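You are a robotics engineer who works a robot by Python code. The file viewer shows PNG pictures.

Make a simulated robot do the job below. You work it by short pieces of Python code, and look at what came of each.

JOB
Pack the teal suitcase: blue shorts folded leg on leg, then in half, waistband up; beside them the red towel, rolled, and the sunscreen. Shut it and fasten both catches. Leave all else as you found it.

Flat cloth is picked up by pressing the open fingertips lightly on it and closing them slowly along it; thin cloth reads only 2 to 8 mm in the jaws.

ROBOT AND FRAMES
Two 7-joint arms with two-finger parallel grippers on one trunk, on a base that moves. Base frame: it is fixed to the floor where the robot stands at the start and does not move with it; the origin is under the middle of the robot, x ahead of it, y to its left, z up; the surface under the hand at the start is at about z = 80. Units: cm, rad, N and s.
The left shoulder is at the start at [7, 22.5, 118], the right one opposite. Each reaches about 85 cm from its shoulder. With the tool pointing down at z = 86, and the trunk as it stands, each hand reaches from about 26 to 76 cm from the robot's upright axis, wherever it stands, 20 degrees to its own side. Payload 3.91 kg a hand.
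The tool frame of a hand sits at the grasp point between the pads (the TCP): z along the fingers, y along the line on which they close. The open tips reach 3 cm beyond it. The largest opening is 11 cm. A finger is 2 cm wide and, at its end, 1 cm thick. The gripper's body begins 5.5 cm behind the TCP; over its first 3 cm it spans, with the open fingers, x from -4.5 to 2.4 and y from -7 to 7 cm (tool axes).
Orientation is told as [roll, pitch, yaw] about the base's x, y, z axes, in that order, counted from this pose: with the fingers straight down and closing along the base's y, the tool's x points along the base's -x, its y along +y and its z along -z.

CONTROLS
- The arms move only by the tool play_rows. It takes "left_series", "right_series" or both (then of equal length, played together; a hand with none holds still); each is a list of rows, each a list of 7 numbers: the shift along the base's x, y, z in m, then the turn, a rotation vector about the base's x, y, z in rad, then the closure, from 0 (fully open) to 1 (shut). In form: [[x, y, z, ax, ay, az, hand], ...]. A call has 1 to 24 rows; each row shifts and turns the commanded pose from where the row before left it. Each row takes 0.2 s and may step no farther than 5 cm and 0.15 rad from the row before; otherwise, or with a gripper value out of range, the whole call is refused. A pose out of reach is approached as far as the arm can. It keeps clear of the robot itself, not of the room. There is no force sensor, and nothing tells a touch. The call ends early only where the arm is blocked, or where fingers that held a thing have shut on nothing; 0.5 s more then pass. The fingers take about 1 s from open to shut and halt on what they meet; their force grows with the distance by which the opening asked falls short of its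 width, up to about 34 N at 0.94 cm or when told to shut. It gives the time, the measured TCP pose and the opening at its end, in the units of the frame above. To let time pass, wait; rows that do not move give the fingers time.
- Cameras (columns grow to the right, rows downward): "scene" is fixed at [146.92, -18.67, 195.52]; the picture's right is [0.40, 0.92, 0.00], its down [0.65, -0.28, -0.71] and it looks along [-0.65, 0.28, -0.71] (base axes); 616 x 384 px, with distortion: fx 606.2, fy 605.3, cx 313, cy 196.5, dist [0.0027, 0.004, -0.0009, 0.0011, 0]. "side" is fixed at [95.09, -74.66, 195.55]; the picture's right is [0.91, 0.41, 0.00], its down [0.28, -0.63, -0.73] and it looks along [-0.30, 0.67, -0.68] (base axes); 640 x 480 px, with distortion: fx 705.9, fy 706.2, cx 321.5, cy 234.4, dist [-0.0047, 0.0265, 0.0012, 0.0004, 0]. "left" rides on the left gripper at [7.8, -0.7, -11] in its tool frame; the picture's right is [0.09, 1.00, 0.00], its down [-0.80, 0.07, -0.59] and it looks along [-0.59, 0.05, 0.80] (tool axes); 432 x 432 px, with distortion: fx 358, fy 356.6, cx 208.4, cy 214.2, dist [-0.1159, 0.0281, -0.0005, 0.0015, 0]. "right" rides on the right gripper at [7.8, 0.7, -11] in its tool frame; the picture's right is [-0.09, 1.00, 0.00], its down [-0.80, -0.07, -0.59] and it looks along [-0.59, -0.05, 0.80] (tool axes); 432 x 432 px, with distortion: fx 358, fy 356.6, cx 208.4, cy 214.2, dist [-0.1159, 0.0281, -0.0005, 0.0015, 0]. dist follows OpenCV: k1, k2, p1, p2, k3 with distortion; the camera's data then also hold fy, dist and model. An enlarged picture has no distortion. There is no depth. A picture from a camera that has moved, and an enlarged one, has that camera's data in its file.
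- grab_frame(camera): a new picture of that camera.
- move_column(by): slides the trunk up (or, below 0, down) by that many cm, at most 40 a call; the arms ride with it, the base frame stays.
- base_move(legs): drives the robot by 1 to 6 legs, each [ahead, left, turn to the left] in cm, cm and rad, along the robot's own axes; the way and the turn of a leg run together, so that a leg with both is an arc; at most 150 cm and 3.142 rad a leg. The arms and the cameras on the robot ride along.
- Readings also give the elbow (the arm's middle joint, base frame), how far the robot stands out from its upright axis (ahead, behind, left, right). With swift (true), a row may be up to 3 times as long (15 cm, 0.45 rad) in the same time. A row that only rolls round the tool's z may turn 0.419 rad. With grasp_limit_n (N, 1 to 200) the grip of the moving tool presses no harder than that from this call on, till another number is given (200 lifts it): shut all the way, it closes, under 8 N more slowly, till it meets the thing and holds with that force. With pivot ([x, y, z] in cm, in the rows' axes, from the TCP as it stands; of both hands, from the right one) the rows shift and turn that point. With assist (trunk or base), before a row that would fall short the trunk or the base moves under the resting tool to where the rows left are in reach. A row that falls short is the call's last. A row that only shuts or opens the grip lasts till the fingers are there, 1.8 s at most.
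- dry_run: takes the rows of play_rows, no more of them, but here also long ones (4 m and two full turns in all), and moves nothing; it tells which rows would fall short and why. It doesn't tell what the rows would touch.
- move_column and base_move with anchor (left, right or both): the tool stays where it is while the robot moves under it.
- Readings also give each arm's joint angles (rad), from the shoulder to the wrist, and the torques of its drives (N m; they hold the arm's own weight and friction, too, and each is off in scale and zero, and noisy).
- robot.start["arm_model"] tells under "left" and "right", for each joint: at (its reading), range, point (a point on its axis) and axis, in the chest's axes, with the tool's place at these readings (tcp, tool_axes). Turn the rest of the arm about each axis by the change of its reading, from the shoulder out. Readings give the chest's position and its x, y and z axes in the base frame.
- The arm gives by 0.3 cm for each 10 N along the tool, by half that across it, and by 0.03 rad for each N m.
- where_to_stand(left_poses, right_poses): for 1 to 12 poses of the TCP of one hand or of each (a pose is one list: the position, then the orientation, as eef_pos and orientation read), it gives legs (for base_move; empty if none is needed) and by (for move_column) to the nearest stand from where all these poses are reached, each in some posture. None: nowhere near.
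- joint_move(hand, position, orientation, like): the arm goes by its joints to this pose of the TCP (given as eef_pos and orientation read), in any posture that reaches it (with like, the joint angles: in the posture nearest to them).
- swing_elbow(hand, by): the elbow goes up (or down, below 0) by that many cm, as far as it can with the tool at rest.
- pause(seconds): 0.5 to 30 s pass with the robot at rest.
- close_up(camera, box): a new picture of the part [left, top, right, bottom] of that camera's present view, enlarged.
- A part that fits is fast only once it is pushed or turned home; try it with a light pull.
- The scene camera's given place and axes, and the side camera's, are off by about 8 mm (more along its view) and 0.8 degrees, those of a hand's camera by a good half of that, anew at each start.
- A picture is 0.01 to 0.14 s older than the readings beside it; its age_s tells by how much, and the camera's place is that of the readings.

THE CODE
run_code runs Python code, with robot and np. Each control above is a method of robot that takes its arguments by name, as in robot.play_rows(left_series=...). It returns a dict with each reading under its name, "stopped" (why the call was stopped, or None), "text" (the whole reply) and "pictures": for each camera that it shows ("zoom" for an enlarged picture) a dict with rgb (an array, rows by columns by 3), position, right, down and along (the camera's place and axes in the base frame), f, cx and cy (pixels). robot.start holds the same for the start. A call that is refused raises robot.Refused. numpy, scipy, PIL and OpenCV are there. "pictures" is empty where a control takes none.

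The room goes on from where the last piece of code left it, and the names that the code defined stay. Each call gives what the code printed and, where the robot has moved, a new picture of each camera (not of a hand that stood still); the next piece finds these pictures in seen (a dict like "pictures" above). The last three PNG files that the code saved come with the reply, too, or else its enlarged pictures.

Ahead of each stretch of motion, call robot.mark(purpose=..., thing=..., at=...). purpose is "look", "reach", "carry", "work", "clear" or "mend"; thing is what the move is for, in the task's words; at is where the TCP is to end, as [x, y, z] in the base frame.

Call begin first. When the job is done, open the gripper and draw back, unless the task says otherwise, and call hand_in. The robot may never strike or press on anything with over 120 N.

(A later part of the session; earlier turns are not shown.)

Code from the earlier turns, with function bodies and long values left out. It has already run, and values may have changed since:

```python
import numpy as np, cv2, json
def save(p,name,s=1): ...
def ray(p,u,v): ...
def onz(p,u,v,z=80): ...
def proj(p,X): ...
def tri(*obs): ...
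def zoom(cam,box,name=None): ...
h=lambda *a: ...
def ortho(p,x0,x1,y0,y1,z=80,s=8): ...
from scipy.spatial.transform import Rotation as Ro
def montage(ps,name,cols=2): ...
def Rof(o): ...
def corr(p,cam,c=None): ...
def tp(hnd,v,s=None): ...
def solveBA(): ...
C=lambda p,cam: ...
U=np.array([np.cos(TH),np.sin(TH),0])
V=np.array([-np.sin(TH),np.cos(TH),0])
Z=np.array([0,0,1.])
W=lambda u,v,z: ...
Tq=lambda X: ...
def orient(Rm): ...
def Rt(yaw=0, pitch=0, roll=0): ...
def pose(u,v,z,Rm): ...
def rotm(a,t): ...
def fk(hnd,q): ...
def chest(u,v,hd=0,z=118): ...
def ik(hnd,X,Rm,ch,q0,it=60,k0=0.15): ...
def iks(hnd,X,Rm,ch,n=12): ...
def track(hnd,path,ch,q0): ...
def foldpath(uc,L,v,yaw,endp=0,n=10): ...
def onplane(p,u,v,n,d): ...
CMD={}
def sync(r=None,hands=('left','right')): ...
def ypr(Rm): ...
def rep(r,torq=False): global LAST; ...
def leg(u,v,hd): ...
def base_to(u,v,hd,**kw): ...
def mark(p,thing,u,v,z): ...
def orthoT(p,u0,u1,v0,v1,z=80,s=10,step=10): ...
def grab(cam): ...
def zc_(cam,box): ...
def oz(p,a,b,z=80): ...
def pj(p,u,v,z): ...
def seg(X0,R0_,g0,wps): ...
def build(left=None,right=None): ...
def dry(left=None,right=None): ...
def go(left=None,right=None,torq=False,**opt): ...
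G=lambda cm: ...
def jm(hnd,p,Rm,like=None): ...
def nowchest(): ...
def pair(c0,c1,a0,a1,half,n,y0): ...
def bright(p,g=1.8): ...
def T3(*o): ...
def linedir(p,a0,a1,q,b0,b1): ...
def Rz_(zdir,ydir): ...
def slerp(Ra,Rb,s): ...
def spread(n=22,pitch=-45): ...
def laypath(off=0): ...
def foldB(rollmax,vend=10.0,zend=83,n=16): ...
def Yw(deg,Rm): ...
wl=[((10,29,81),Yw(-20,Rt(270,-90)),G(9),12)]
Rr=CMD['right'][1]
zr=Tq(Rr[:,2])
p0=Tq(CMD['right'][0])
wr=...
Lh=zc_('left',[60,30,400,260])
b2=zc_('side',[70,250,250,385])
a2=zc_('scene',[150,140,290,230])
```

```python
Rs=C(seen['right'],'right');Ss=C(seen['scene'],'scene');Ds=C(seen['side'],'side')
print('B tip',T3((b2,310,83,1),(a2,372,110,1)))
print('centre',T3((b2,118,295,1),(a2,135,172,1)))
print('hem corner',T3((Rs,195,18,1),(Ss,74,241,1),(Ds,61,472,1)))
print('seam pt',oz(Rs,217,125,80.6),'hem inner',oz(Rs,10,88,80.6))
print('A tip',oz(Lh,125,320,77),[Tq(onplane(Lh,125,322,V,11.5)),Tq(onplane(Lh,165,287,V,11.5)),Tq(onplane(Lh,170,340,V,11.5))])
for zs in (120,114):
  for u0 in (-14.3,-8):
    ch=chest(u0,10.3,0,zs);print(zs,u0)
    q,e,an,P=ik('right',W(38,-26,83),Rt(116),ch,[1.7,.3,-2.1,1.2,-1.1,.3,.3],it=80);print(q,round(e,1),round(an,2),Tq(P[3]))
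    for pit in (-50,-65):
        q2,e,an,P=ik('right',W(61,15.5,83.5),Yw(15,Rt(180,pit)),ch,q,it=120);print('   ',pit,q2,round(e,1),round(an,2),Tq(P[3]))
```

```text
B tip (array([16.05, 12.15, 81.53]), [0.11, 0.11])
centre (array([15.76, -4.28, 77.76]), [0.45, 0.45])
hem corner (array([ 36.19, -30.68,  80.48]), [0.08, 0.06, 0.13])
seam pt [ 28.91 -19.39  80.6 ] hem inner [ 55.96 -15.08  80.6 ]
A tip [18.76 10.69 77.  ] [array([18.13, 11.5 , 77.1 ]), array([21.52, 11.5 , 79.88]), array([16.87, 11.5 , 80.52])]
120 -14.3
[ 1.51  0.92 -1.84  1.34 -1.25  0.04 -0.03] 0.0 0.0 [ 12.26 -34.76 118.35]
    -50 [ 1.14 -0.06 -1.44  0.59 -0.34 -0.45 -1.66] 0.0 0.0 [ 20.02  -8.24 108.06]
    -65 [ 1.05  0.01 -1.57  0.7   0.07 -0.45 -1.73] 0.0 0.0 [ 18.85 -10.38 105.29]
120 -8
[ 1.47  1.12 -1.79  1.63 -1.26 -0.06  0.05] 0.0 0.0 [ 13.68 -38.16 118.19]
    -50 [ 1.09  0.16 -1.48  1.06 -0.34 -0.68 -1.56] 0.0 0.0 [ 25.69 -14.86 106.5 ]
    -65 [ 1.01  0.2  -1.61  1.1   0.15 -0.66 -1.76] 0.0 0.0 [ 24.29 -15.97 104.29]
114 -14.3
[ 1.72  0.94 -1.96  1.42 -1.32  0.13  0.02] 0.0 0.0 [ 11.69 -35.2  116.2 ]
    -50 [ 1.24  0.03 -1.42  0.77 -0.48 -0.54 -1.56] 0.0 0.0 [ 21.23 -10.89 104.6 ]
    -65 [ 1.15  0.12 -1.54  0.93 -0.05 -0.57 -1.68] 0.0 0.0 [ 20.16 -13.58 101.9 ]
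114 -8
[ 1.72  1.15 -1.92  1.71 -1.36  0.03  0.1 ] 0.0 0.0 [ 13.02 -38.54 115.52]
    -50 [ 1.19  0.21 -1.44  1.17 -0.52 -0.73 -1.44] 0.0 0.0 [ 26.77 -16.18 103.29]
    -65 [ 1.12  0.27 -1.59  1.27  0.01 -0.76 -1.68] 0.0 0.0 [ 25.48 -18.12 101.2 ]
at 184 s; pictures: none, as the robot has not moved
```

```python
ch=nowchest()
qR,e,an,P=ik('right',W(36.2,-27.7,114),Rt(123),ch,[1.7,.9,-1.9,1.4,-1.3,.1,0],it=80);print(qR,e,an)
mark('reach','blue shorts',36.2,-27.7,114)
r=jm('right',(36.2,-27.7,114),Rt(123),qR)
mark('reach','blue shorts',36.2,-27.7,92)
r=robot.move_column(by=-22,anchor='left');sync(r);rep(r)
RS=Yw(-20,Rt(270,-90));zS=Tq(RS[:,2]);gS=np.array([17.8,9.3,80.2])
wl=[(gS-9*zS,RS,G(10),7),(gS-5.5*zS,None,None,3)]
wr=[((36.2,-27.7,86),Rt(123),G(4.6),5),((36.2,-27.7,83.8),None,None,3),((36.2,-27.7,83.0),None,None,2)]
dry(left=wl+[(gS,None,None,2)],right=wr)
```

```text
[ 1.83  1.03 -2.    1.52 -1.37  0.15 -0.1 ] 3.4809342861069267e-14 9.694720812824847e-16
L uvz [10.01 28.82 80.98] ypr [179.3 -70.1 -90.9] gap 9.05 err [ 0.01 -0.18 -0.02] q [-0.3   0.14 -0.68  0.54  1.1   1.19 -0.59] elb [-14.  35. 113.]
R uvz [ 36.21 -27.67 113.98] ypr [123.    0.2   0.1] gap 5.58 err [0. 0. 0.] q [ 1.84  1.04 -2.    1.54 -1.38  0.14 -0.09] elb [  9. -37. 146.]
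t 190.4 base [-14.3   10.29] 0.1 chest z 141.92
L uvz [10.01 28.85 81.05] ypr [179.7 -70.1 -90.4] gap 9.05 err [0. 0. 0.] q [-0.47  0.99 -1.25  1.91  1.26  0.48 -0.99] elb [-15.  57. 104.]
R uvz [ 36.17 -27.58  92.07] ypr [123.    0.2   0. ] gap 5.58 err [0. 0. 0.] q [ 1.84  1.04 -2.    1.54 -1.38  0.14 -0.09] elb [  9. -37. 124.]
t 194.2 base [-14.3   10.29] 0.1 chest z 120.06
every row is in reach
at 194 s; pictures: scene, right, side
```

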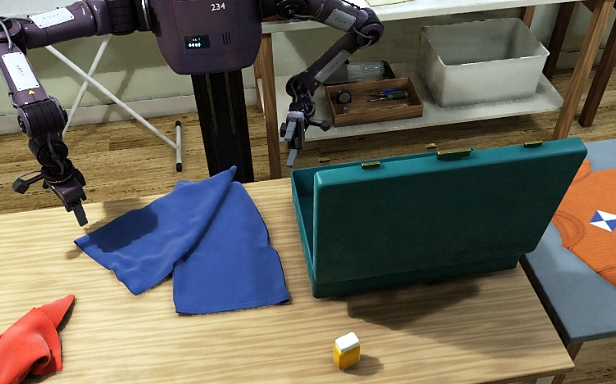

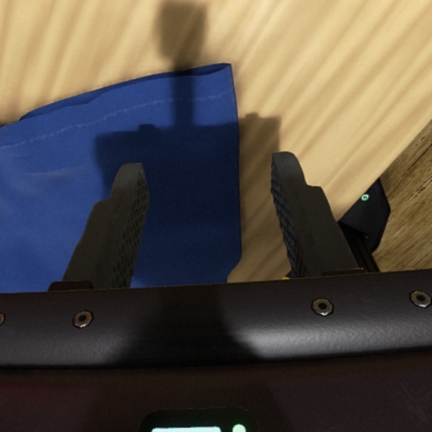

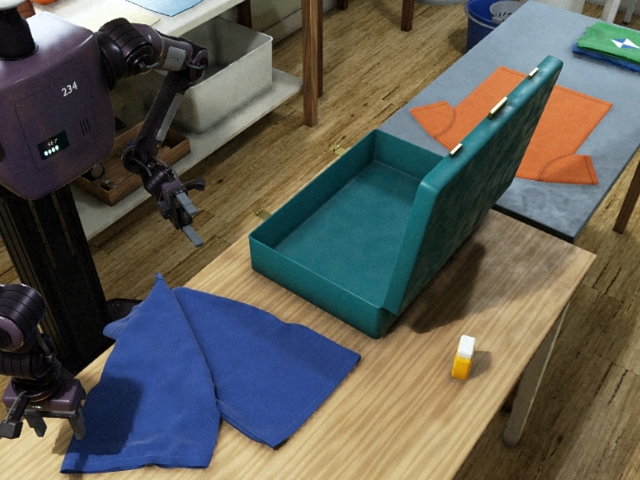

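```python
mark('reach','blue shorts',36.2,-27.7,83)
r=go(left=wl,right=wr)
Lh=zc_('left',[40,20,400,260]);save(bright(Lh,1.6),'a.png',2)
```

```text
L uvz [12.53 11.22 80.11] ypr [179.9 -70.1 -90. ] gap 10.07 err [-0.1   0.04 -0.09] q [-0.34  0.51 -1.32  1.79  1.07  0.36 -1.37] elb [-16.  46.  94.]
R uvz [ 36.22 -27.73  83.2 ] ypr [123.2  -0.3   0.1] gap 4.56 err [ 0.02 -0.03  0.2 ] q [ 1.68  0.99 -2.08  1.47 -1.15  0.1  -0.09] elb [ 11. -37. 121.]
t 197.2 base [-14.3   10.29] 0.1 chest z 119.98
at 197 s; pictures: scene, right, left, side, a.png
```

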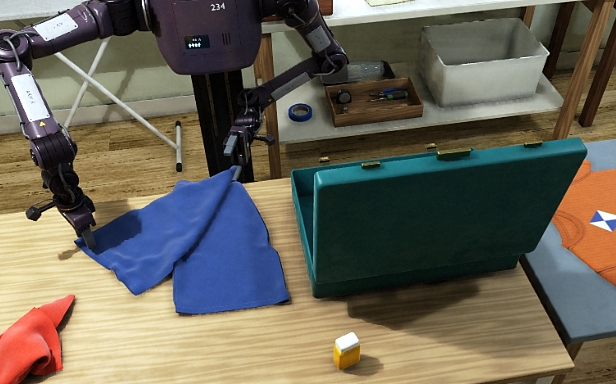

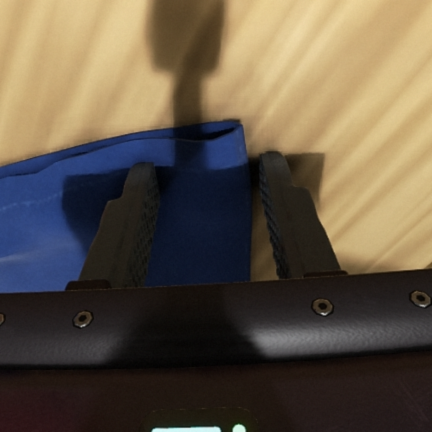

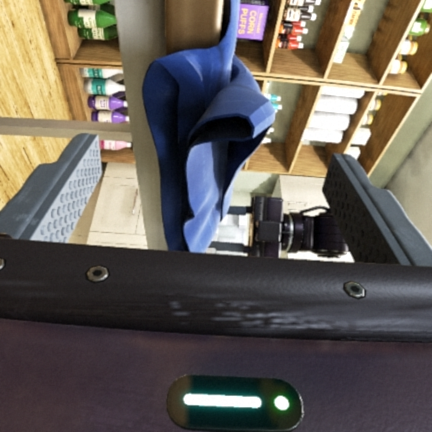

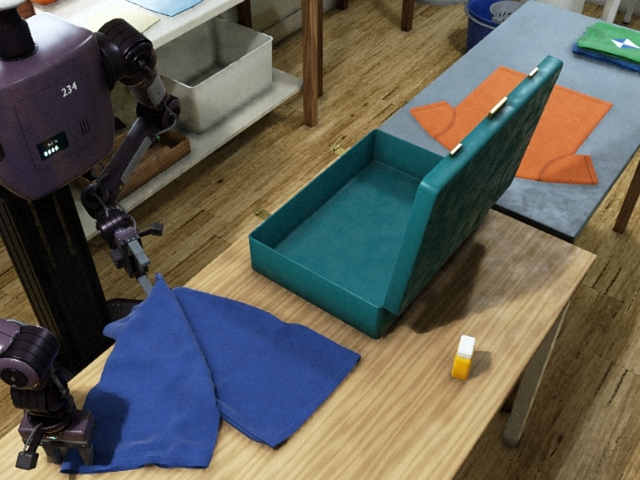

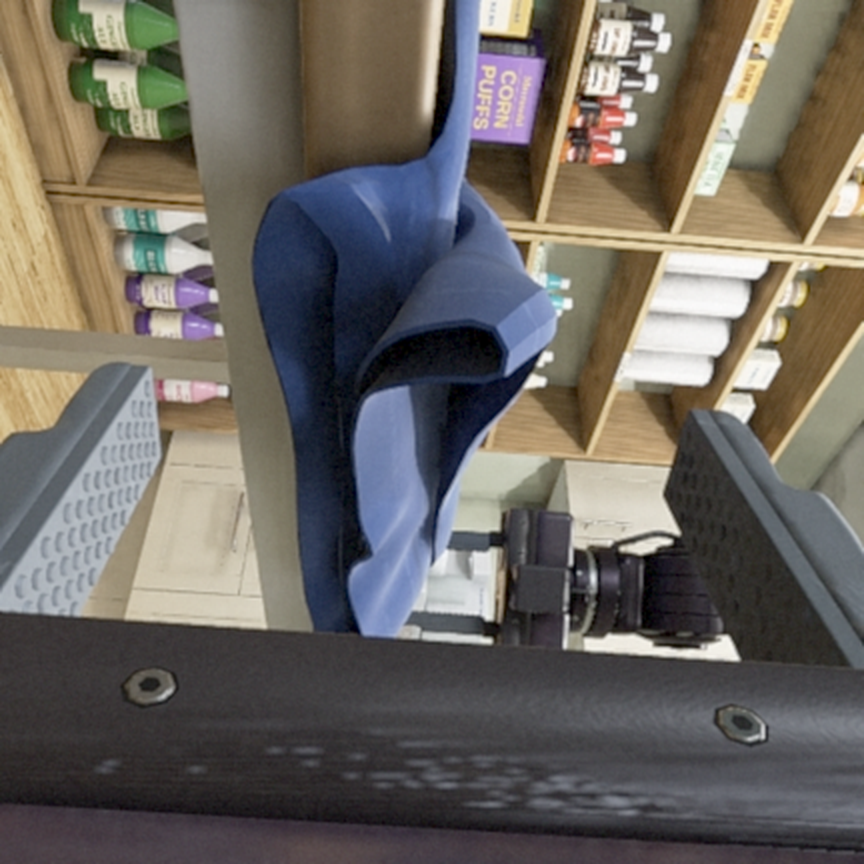

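```python
for nm,px in {'A inner tip':(275,198),'A tip':(254,262),'A outer':(335,245),'A at table':(432,158),'B tip':(505,372),'B tip2':(553,315)}.items():
    print(nm,[Tq(onplane(Lh,px[0]/2,px[1]/2,V,vv)) for vv in (11,12.3)])
print('table edge',Tq(onplane(Lh,215,30,Z,80)),'under',Tq(onplane(Lh,151,30,U,22.3)),'apron bottom',Tq(onplane(Lh,92,30,U,25)))
print(Tq(Lh['position']))
```

```text
A inner tip [array([21.48, 11.  , 76.6 ]), array([19.51, 12.3 , 76.92])]
A tip [array([19.17, 11.  , 76.44]), array([17.47, 12.3 , 76.78])]
A outer [array([19.97, 11.  , 78.08]), array([18.17, 12.3 , 78.22])]
A at table [array([23.65, 11.  , 80.14]), array([21.42, 12.3 , 80.03])]
B tip [array([16.48, 11.  , 81.65]), array([15.09, 12.3 , 81.37])]
B tip2 [array([18.26, 11.  , 82.72]), array([16.67, 12.3 , 82.31])]
table edge [27.76 11.33 80.  ] under [22.3  13.62 77.21] apron bottom [25.   12.09 74.09]
[ 4.84 21.95 79.26]
at 197 s; pictures: none, as the robot has not moved
```

```python
mark('reach','blue shorts',17.7,9.3,80.4)
wl=[((19.3,8.8,80.3),None,G(10),4),(None,None,G(7.4),2),((17.9,9.3,80.3),None,G(5.5),3),((17.7,9.3,80.4),None,G(0.5),5),(None,None,1,3)]
wr=[(None,None,None,5),(None,None,G(4.1),1),((37.7,-26.75,83.0),None,G(0.5),7),((37.95,-26.6,83.05),None,1,1),(None,None,1,3)]
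r=go(left=wl,right=wr)
Lh=zc_('left',[100,20,330,260]);b2=zc_('side',[70,250,250,385]);a2=zc_('scene',[150,140,290,230])
montage([bright(Lh,1.5),bright(b2,1.5),bright(a2,1.5)],'m.png')
```

```text
L uvz [17.6   9.37 80.33] ypr [179.7 -70.  -90.4] gap 0.71 err [-0.1   0.07 -0.07] q [-0.23  0.45 -1.29  1.75  1.01  0.26 -1.36] elb [-13.  44.  93.]
R uvz [ 37.92 -26.66  83.21] ypr [123.2  -0.3   0. ] gap 0.62 err [-0.03 -0.06  0.16] q [ 1.66  0.93 -2.06  1.41 -1.16  0.12 -0.08] elb [ 13. -35. 121.]
t 202.0 base [-14.3   10.29] 0.1 chest z 120.08
at 202 s; pictures: scene, right, left, side, m.png
```

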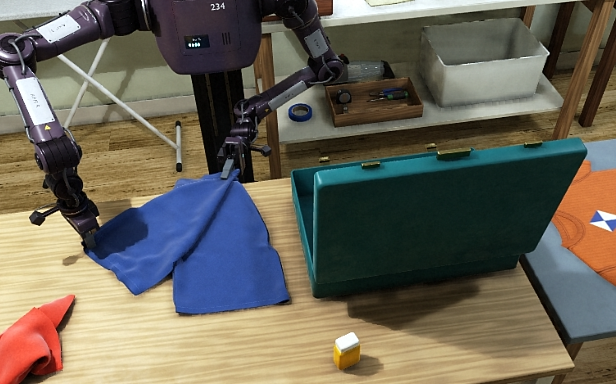

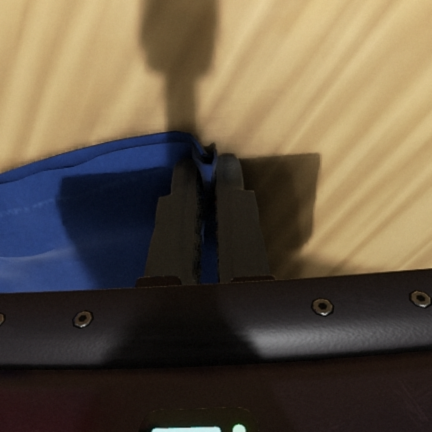

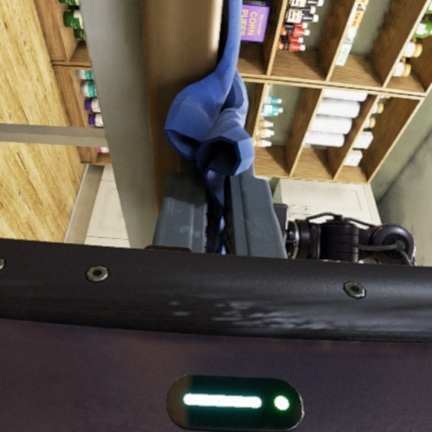

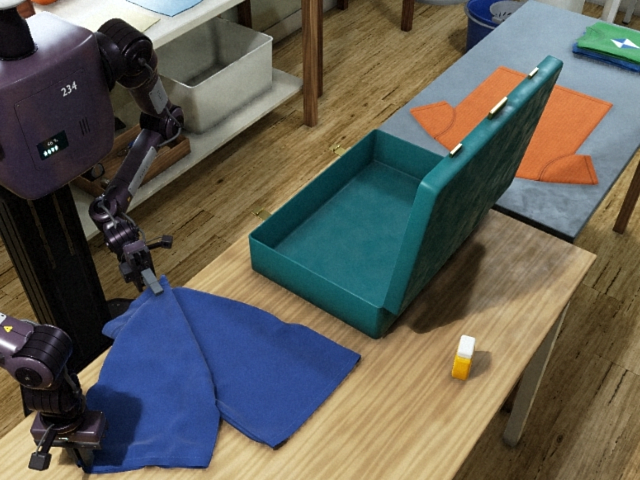

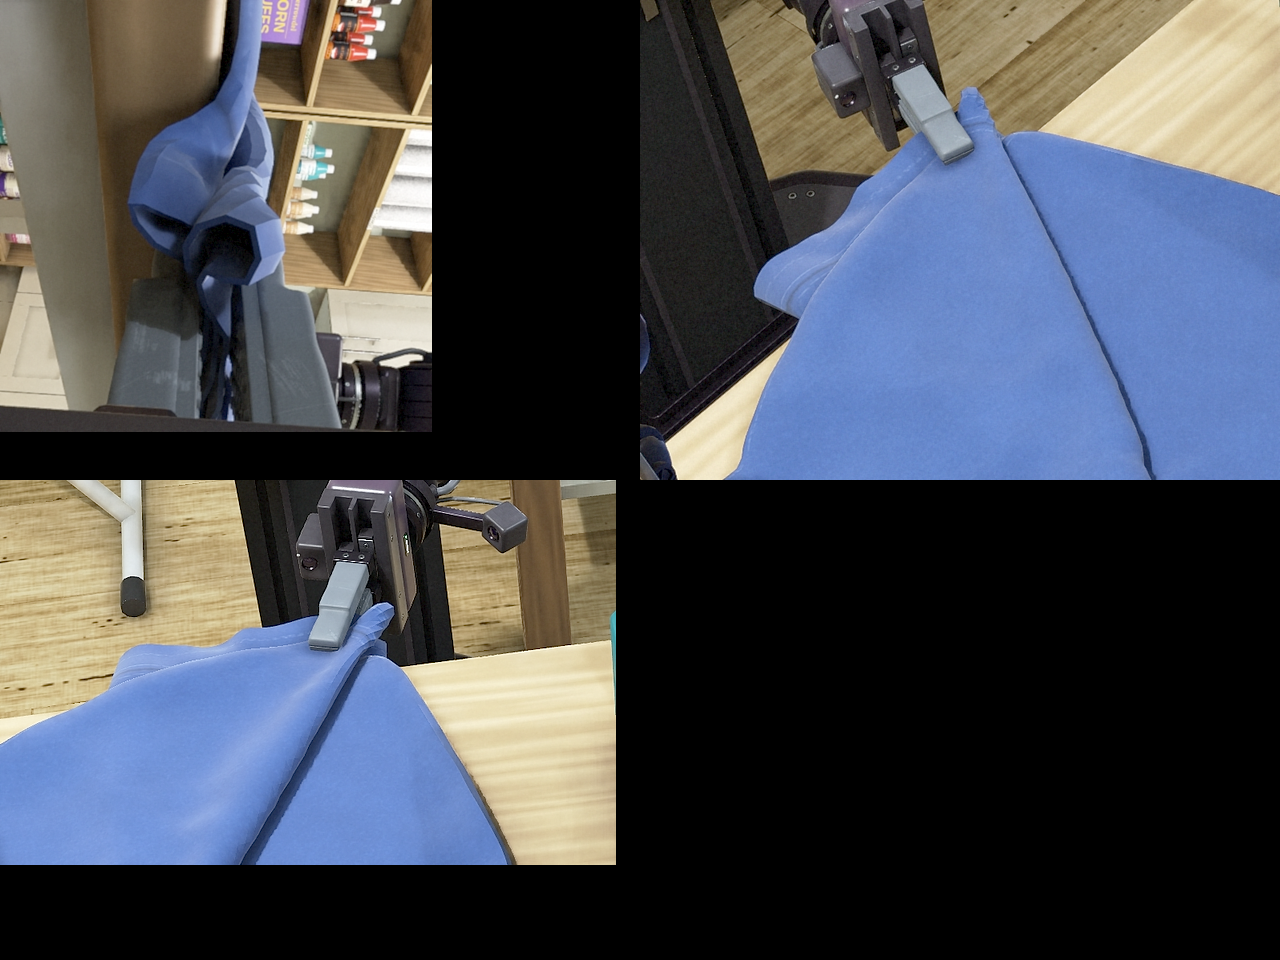

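```python
wr=[((39,-23,88),Rt(127),None,3),((42,-13,102),Yw(-35,Rt(180,-10)),None,5),((45,-4,107),Yw(-18,Rt(180,-20)),None,3),((51,8,102),Yw(0,Rt(180,-33)),None,4),((55,13.5,92.5),Yw(10,Rt(180,-42)),None,4),((56.5,16.5,84.3),Yw(14,Rt(180,-48)),None,4)]
dry(right=wr)
mark('work','blue shorts',56.5,16.5,84.3)
r=go(right=wr)
a=zc_('scene',[130,140,320,330]);b=zc_('side',[70,250,380,480])
save(bright(a,1.3),'a.png',2);save(bright(b,1.3),'b.png',2)
```

```text
every row is in reach
L uvz [17.81  9.54 80.35] ypr [179.5 -70.4 -90.5] gap 0.71 err [ 0.11  0.24 -0.05] q [-0.23  0.45 -1.29  1.75  1.02  0.26 -1.36] elb [-13.  44.  93.]
R uvz [56.29 16.59 84.29] ypr [-159.8  -46.1   14.9] gap 0.31 err [-0.21  0.09 -0.01] q [ 1.51 -0.07 -2.19  0.94 -0.48 -0.36 -0.71] elb [ 23.  -9. 117.]
t 207.3 base [-14.3   10.29] 0.1 chest z 120.07
at 207 s; pictures: scene, right, side, a.png, b.png
```

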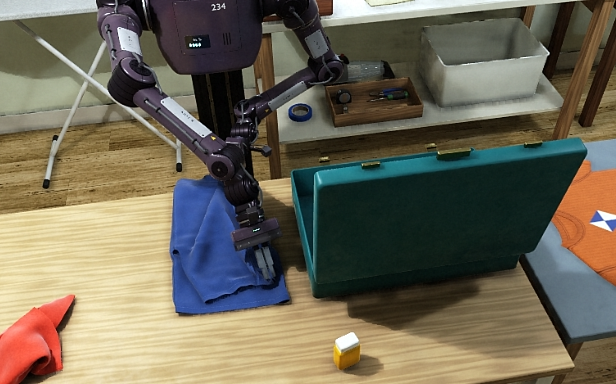

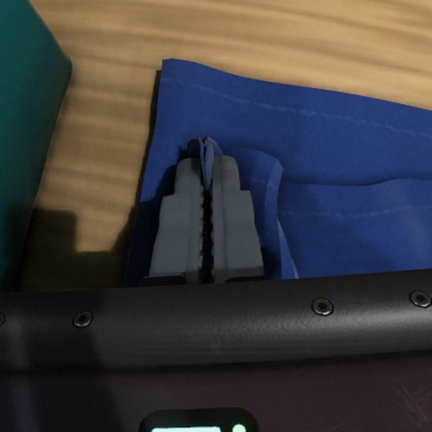

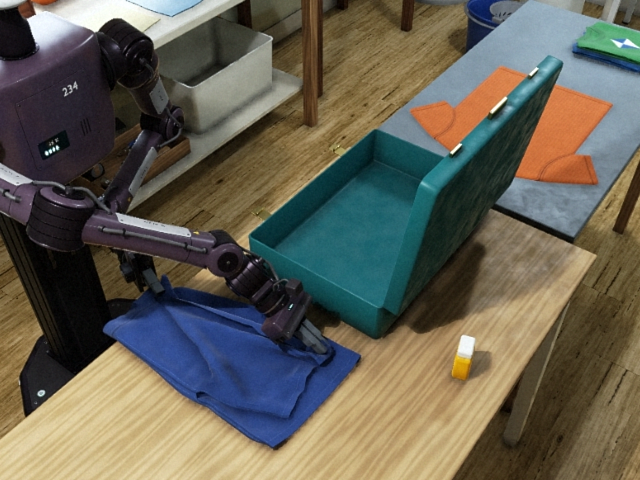

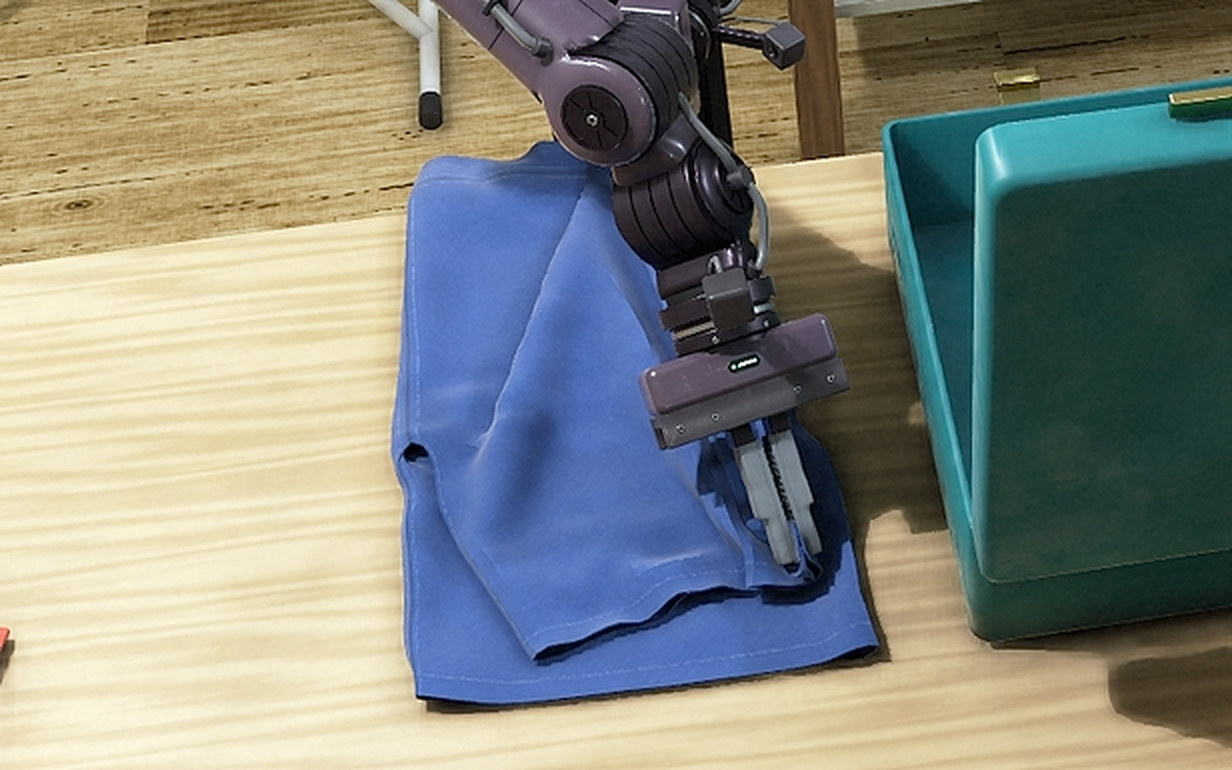

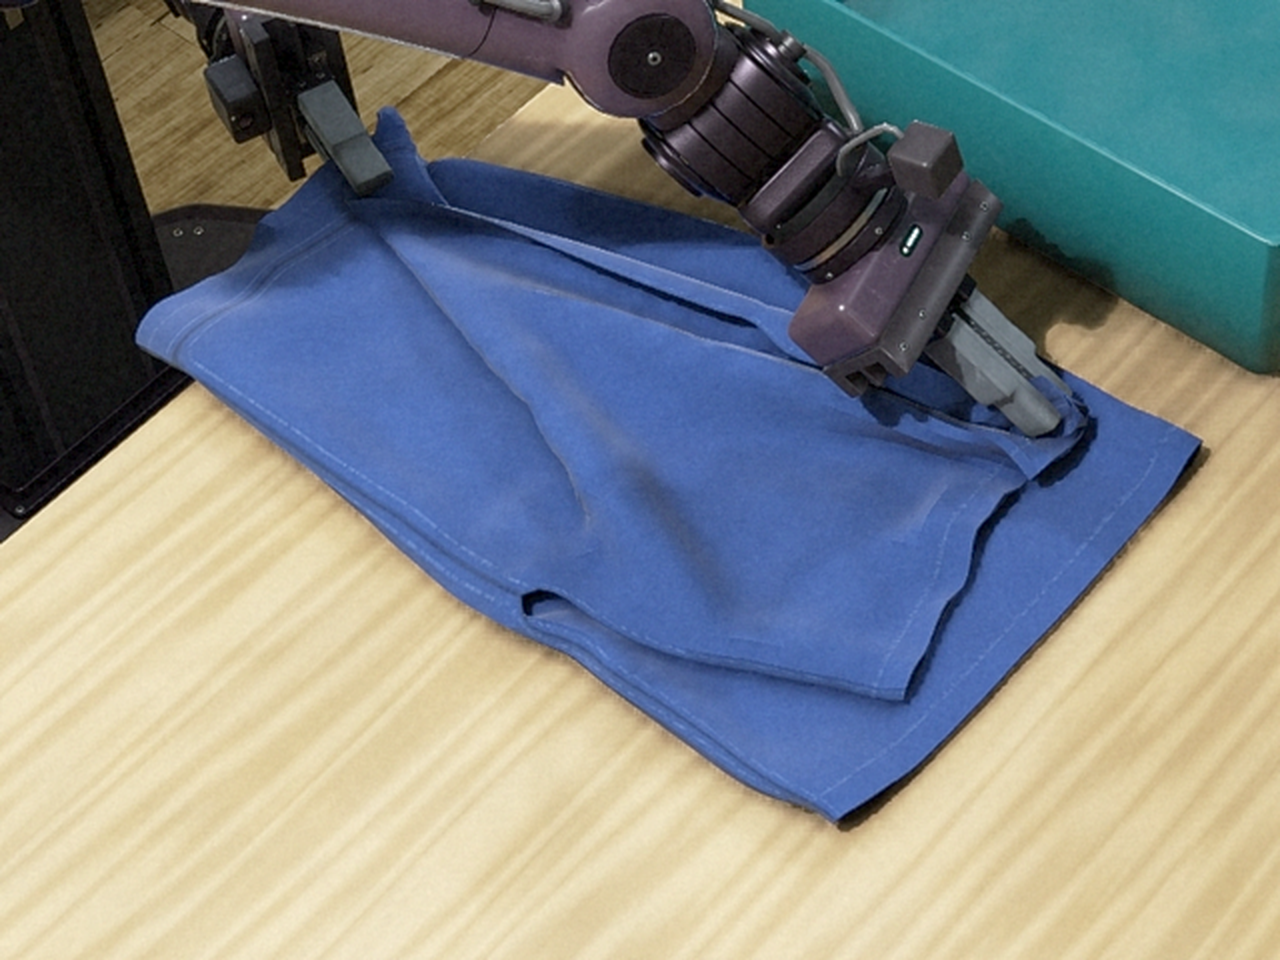

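```python
wl=[(None,None,G(1.5),1),((17.7,9.3,82.2),None,G(4.5),4),(None,None,None,9)]
wr=[(None,None,None,5),((58,17.5,88),None,None,3),((60,19,86.5),None,None,3),((60.5,19,84.3),None,None,3)]
dry(left=wl,right=wr)
mark('work','blue shorts',60.5,19,84.3)
r=go(left=wl,right=wr)
a=zc_('scene',[130,140,320,330]);b=zc_('side',[70,250,380,480]);Lh=zc_('left',[80,20,360,260])
save(bright(Lh,1.5),'a.png',2);save(bright(b,1.3),'b.png',2)
```

```text
every row is in reach
L uvz [17.67  9.33 82.1 ] ypr [-179.5  -69.8  -89.7] gap 4.53 err [-0.03  0.03 -0.1 ] q [-0.23  0.47 -1.3   1.82  1.01  0.23 -1.41] elb [-13.  45.  93.]
R uvz [60.57 18.8  84.26] ypr [-159.2  -46.2   15.5] gap 0.31 err [ 0.07 -0.2  -0.04] q [ 1.35 -0.25 -2.08  0.46 -0.47 -0.21 -0.95] elb [ 21.  -3. 113.]
t 211.6 base [-14.3   10.29] 0.1 chest z 120.11
at 212 s; pictures: scene, right, left, side, a.png, b.png
```

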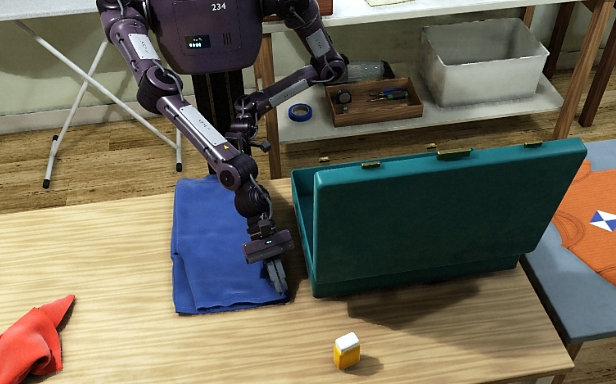

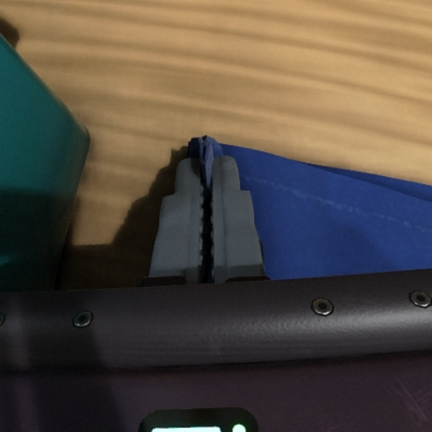

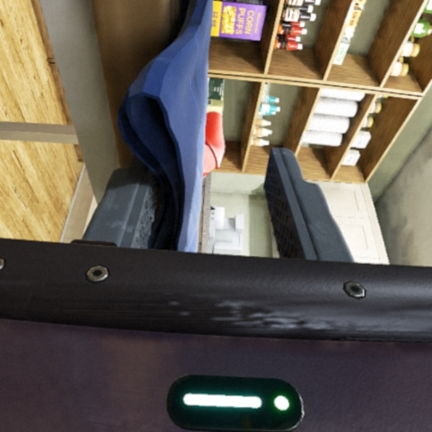

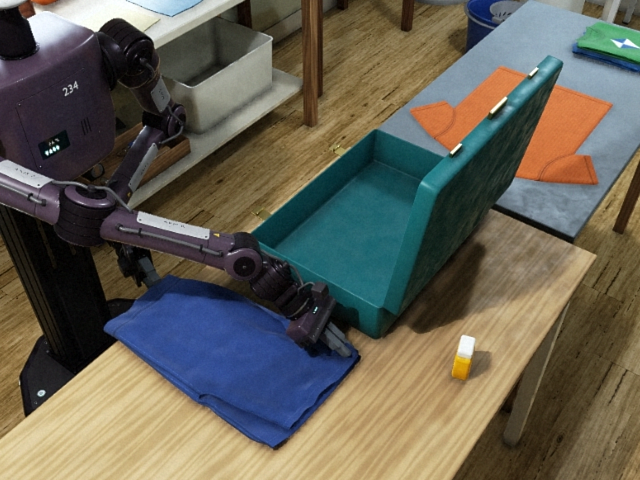

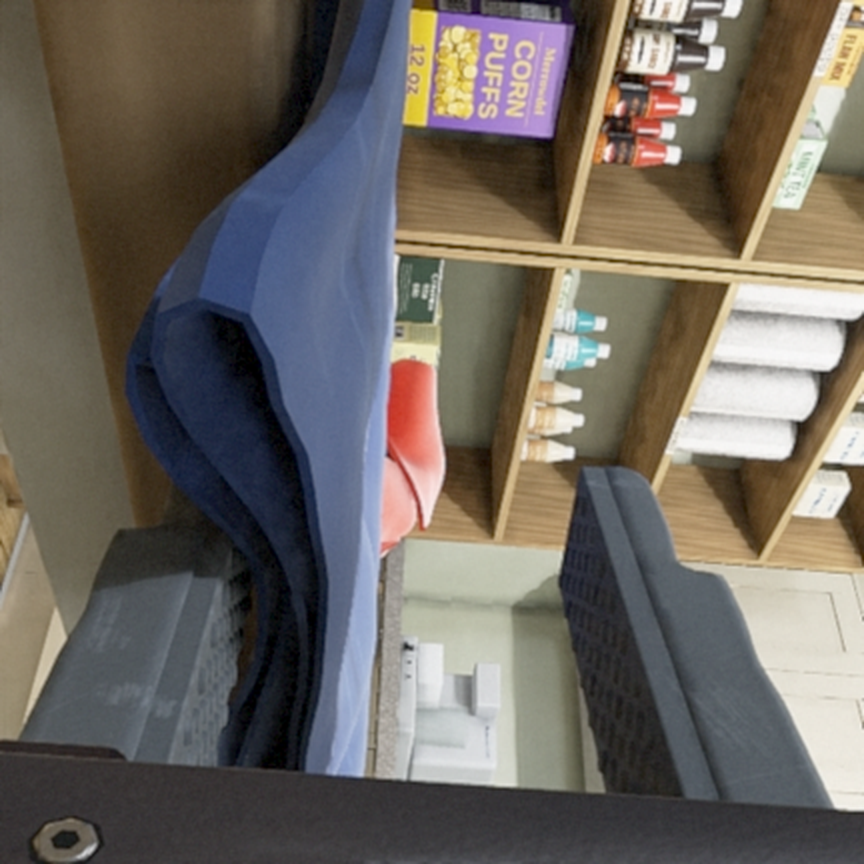

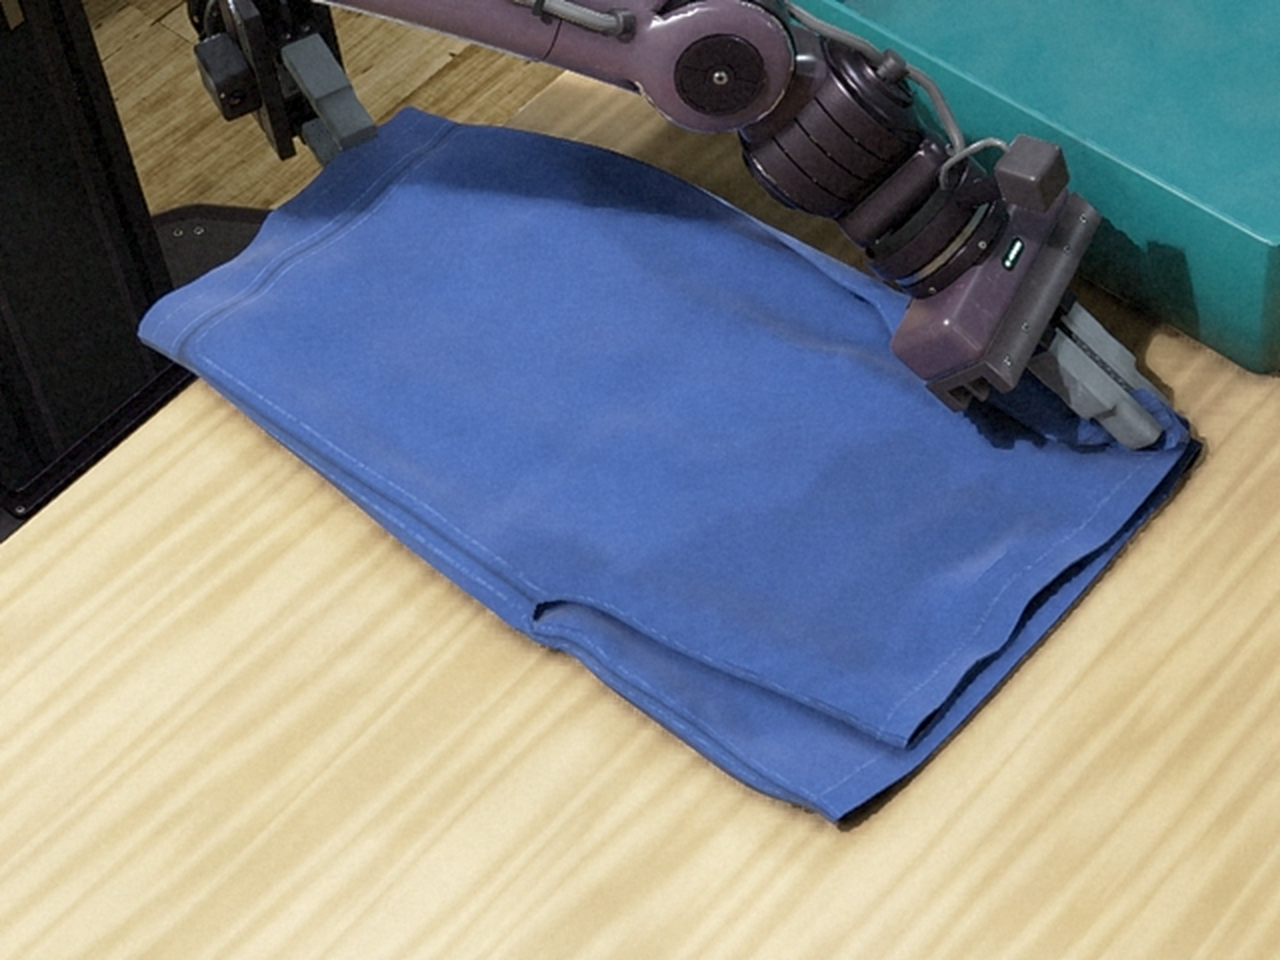

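```python
a2=zc_('scene',[155,150,265,219]);b2=zc_('side',[85,255,205,345])
montage([bright(a2,1.6),bright(b2,1.5)],'m.png')
print('B corner',T3((b,410,107,2),(Lh,215,305,2)))
print('B edge at finger',T3((b,335,163,2),(Lh,330,560,2)))
print('A corner',[Tq(onplane(Lh,65,192,V,vv)) for vv in (11,12,13)])
```

```text
B corner (array([17.06, 14.5 , 79.93]), [0.0, 0.0])
B edge at finger (array([18.28,  8.91, 81.05]), [0.62, 0.62])
A corner [array([19.87, 11.  , 78.29]), array([18.79, 12.  , 78.61]), array([17.7 , 13.  , 78.94])]
at 212 s; pictures: m.png
```

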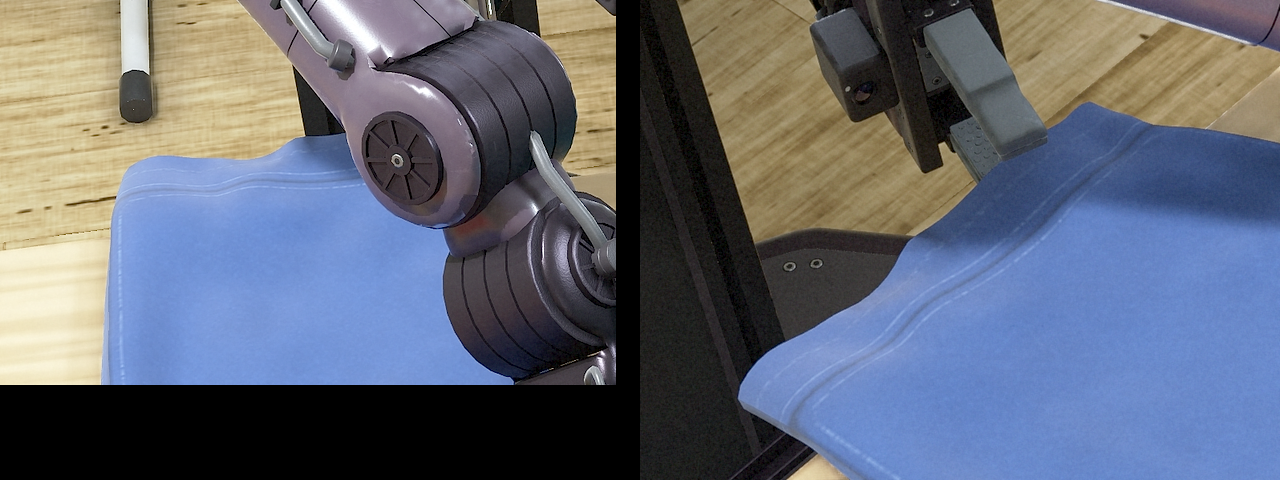

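```python
print('centre',T3((b2,100,398,1),(a2,128,168,1)),T3((b2,152,420,1),(a2,118,205,1)))
RC=Yw(10,Rt(90,-90));zC=Tq(RC[:,2]);gC=np.array([18.3,-1.5,79.6])
wl=[((18.3,10.6,82.0),None,None,3),((18.3,10.6,80.5),None,G(0.8),5),(None,None,1,2)]
wr=[(None,None,G(3.5),3),((60,20.3,85.5),None,None,1),((57,19,91),None,None,2),((40,6,99),Rt(140,-60),None,6),((20,-4,97),Yw(10,Rt(100,-80)),G(9),6),((9,-4,88),RC,G(10),3),(gC-8.5*zC,None,None,3)]
dry(left=wl,right=wr)
```

```text
centre (array([16.79, -4.46, 79.27]), [0.08, 0.08]) (array([20.62, -4.72, 80.64]), [0.17, 0.17])
right hand would fall short: row 17, 18, 20, 21, 23 (row 17: joint 4, 5 at its end (1 is at the shoulder); short by 1.3 cm and 0.035 rad; another posture of the arm reaches the last pose; with assist the robot looks for a place from which the rows are in reach)
at 212 s; pictures: scene, side
```

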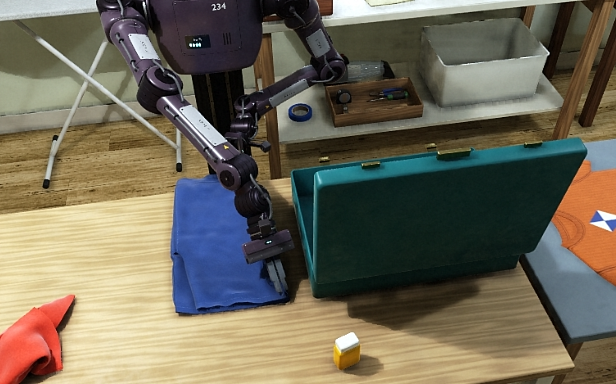

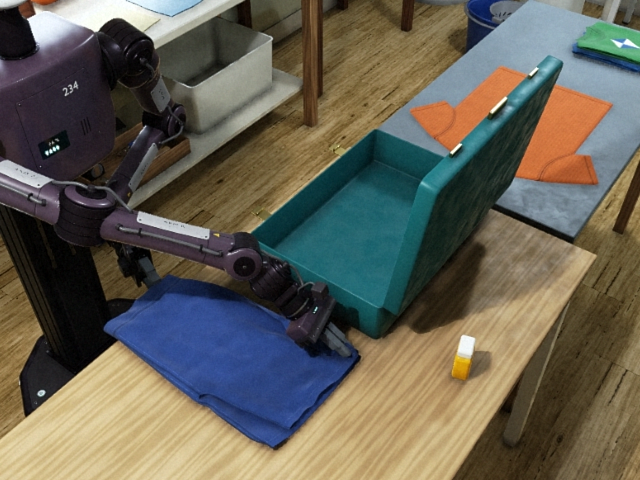

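```python
wr=[(None,None,G(3.5),3),((60,20.3,85.5),None,None,1),((57,19,90),None,None,2),((40,4,94),Rt(135,-45),None,6),((22,-8,92),Yw(10,Rt(95,-48)),G(8),6),((11,-6,84),Yw(10,Rt(90,-75)),G(10),4),(gC-7.5*zC,RC,None,2)]
dry(left=wl,right=wr)
```

```text
right hand would fall short: row 17, 18, 19, 20, 21, 22, 23, 24 (row 17: joint 4 at its end (1 is at the shoulder); short by 1.2 cm and 0.035 rad; another posture of the arm reaches the last pose; with assist the robot looks for a place from which the rows are in reach)
at 212 s; pictures: scene, side
```

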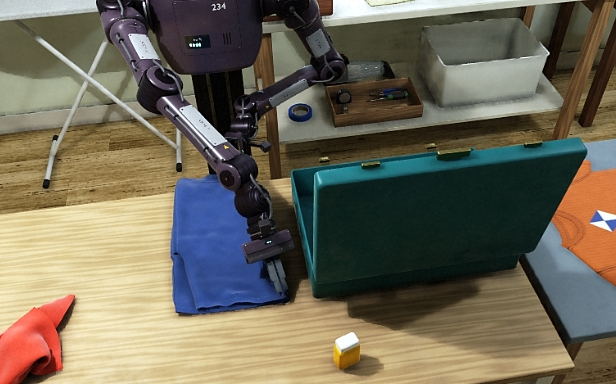

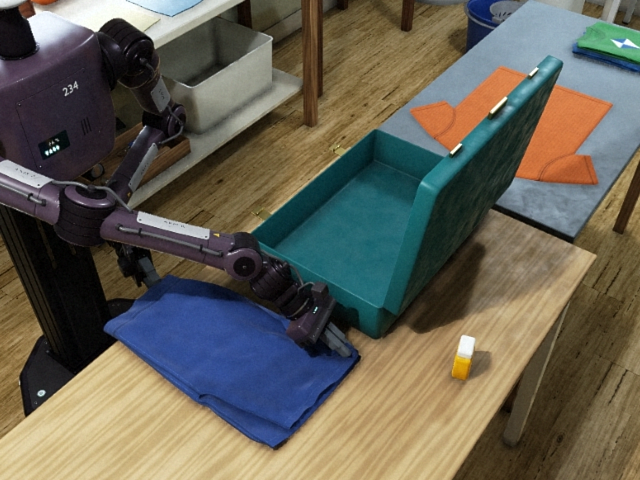

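```python
wr=[(None,None,G(3.5),3),((60,20.3,85.5),None,None,1),((56,18,89),None,None,2),((46,8,91),Rt(150,-45),None,4)]
dry(left=wl,right=wr)
mark('work','blue shorts',18.3,10.6,80.5)
r=go(left=wl,right=wr)
mark('reach','blue shorts',46,8,112)
r=robot.move_column(by=21,anchor='left');sync(r);rep(r)
wr=[((24,-6,98),Yw(10,Rt(100,-60)),G(8),8),((11,-5,87),Yw(10,Rt(90,-82)),G(10),5),(gC-8*zC,RC,None,3)]
dry(right=wr+[(gC,None,None,2)])
```

```text
every row is in reach
Traceback (most recent call last):
  File "code80", line 5, in <module>
    r=go(left=wl,right=wr)
  File "code15", line 29, in go
    r=robot.play_rows(**{k:v[i:i+per] for k,v in kw.items()},**opt)
Refused: row 7 steps farther than a row can; nothing moved
at 212 s; pictures: scene, side
```

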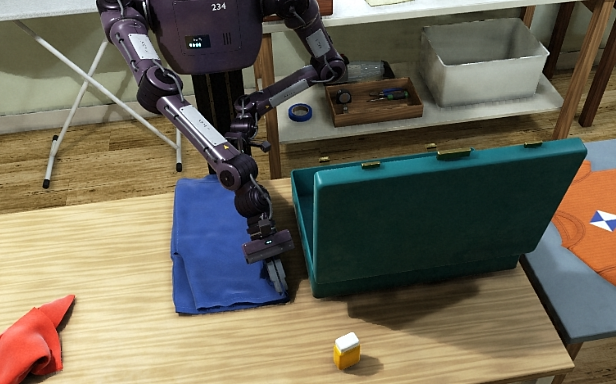

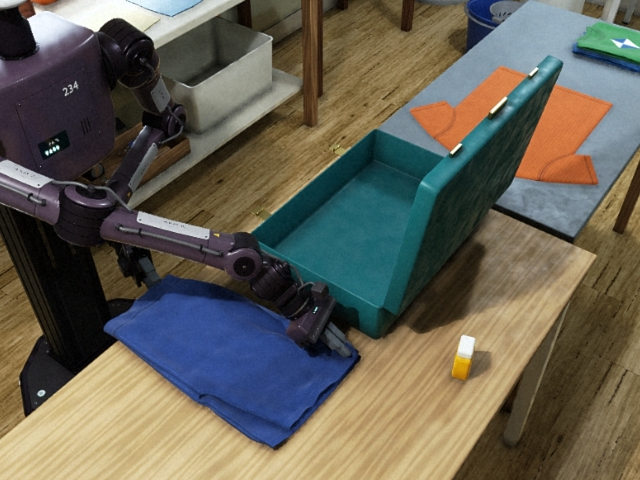

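```python
STRETCH=[]
def seg(X0,R0_,g0,wps):
    rows=[];X=np.array(X0);Rm=R0_;g=g0
    for p,R2,g2,n in wps:
        X2=X if p is None else W(*p);R2=Rm if R2 is None else R2;g2=g if g2 is None else g2
        rv=Ro.from_matrix(R2@Rm.T).as_rotvec()
        if not LONG[0]:
            n2=max(n,int(np.ceil(np.linalg.norm(X2-X)/4.9)),int(np.ceil(np.linalg.norm(rv)/0.148)))
            if n2>n: STRETCH.append((n,n2));n=n2
        for i in range(n): rows.append([float(a) for a in np.r_[(X2-X)/n/100,rv/n,g+(g2-g)*(i+1)/n]])
        X,Rm,g=X2,R2,g2
    return rows,(X,Rm),g
LONG=[False]
def dry(left=None,right=None):
    LONG[0]=True
    try:
        kw,_=build(left,right);n=len(next(iter(kw.values())))
        if n>24:
            f=lambda w:None if w is None else [(a,b_,c,max(1,int(k*22/n))) for a,b_,c,k in w]
            kw,_=build(f(left),f(right))
        print(robot.dry_run(**kw)['text'])
    finally: LONG[0]=False
def go2(left,right,**kw):
    STRETCH.clear();build(left,right);assert not STRETCH,STRETCH
    return go(left,right,**kw)
mark('work','blue shorts',18.3,10.6,80.5)
r=go(left=wl,right=wr)
mark('reach','blue shorts',46,8,112)
r=robot.move_column(by=21,anchor='left');sync(r);rep(r)
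wr=[((24,-6,98),Yw(10,Rt(100,-60)),G(8),8),((11,-5,87),Yw(10,Rt(90,-82)),G(10),5),(gC-8*zC,RC,None,3)]
dry(right=wr+[(gC,None,None,2)])
```

```text
L uvz [18.27 10.58 80.42] ypr [-178.9  -69.8  -89. ] gap 0.62 err [-0.03 -0.02 -0.08] q [-0.23  0.49 -1.28  1.78  0.99  0.25 -1.35] elb [-13.  45.  93.]
R uvz [45.98  7.87 90.88] ypr [150.  -45.3   0.1] gap 3.53 err [-0.02 -0.13 -0.12] q [ 1.46  0.36 -1.7   1.6  -1.04 -0.85  0.02] elb [ 22. -21. 116.]
t 215.2 base [-14.3   10.29] 0.1 chest z 119.94
L uvz [18.23 10.57 80.39] ypr [-179.2  -69.8  -89.4] gap 0.62 err [0. 0. 0.] q [-0.17  0.02 -1.04  0.75  1.    0.74 -0.94] elb [-11.  31. 108.]
R uvz [ 46.04   7.87 108.94] ypr [150.  -45.3   0.1] gap 3.53 err [0. 0. 0.] q [ 1.46  0.36 -1.71  1.6  -1.04 -0.85  0.02] elb [ 22. -21. 135.]
t 218.5 base [-14.3   10.29] 0.1 chest z 138.06
every row is in reach
at 219 s; pictures: scene, right, left, side
```

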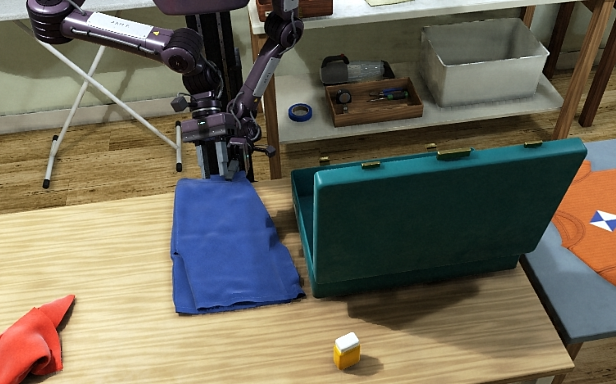

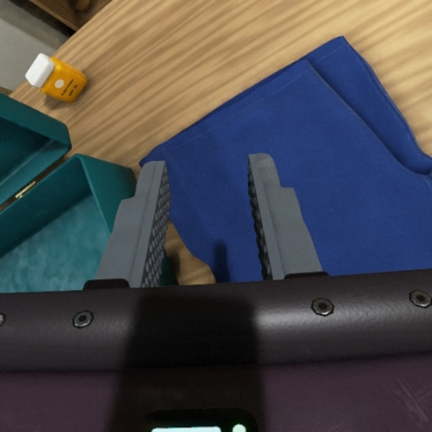

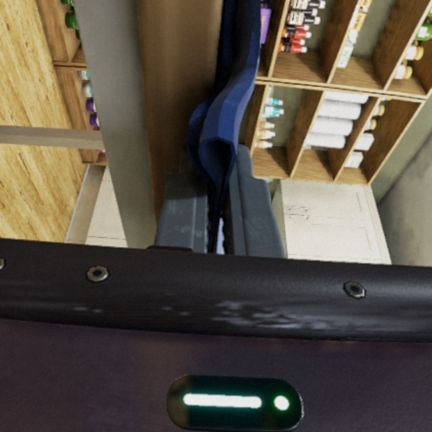

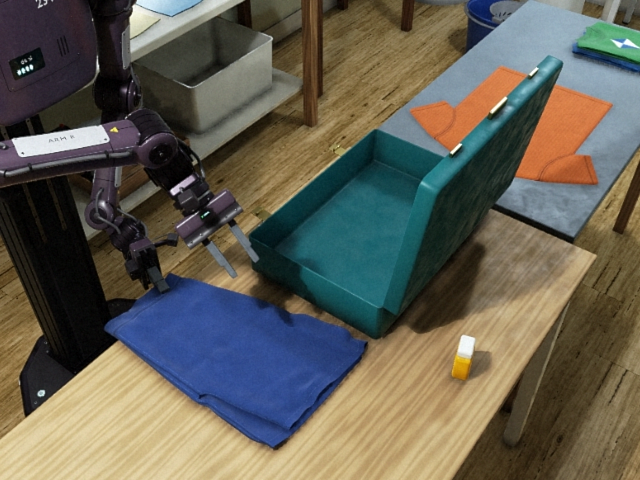

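```python
mark('reach','blue shorts',*gC)
r=go(right=wr)
Rh=zc_('right',[40,20,400,290]);save(bright(Rh,1.6),'a.png',2)
```

```text
L uvz [18.19 10.58 80.42] ypr [-178.9  -69.8  -89. ] gap 0.62 err [-0.04  0.01  0.03] q [-0.17  0.02 -1.04  0.75  1.    0.73 -0.93] elb [-11.  31. 108.]
R uvz [10.46 -2.93 79.7 ] ypr [179.5 -79.8  89.4] gap 10.01 err [ 0.04 -0.04  0.1 ] q [-0.29  0.08 -1.01  0.61  1.41  0.76 -0.53] elb [-15. -13. 109.]
t 223.0 base [-14.3   10.29] 0.1 chest z 138.06
at 223 s; pictures: scene, right, side, a.png
```

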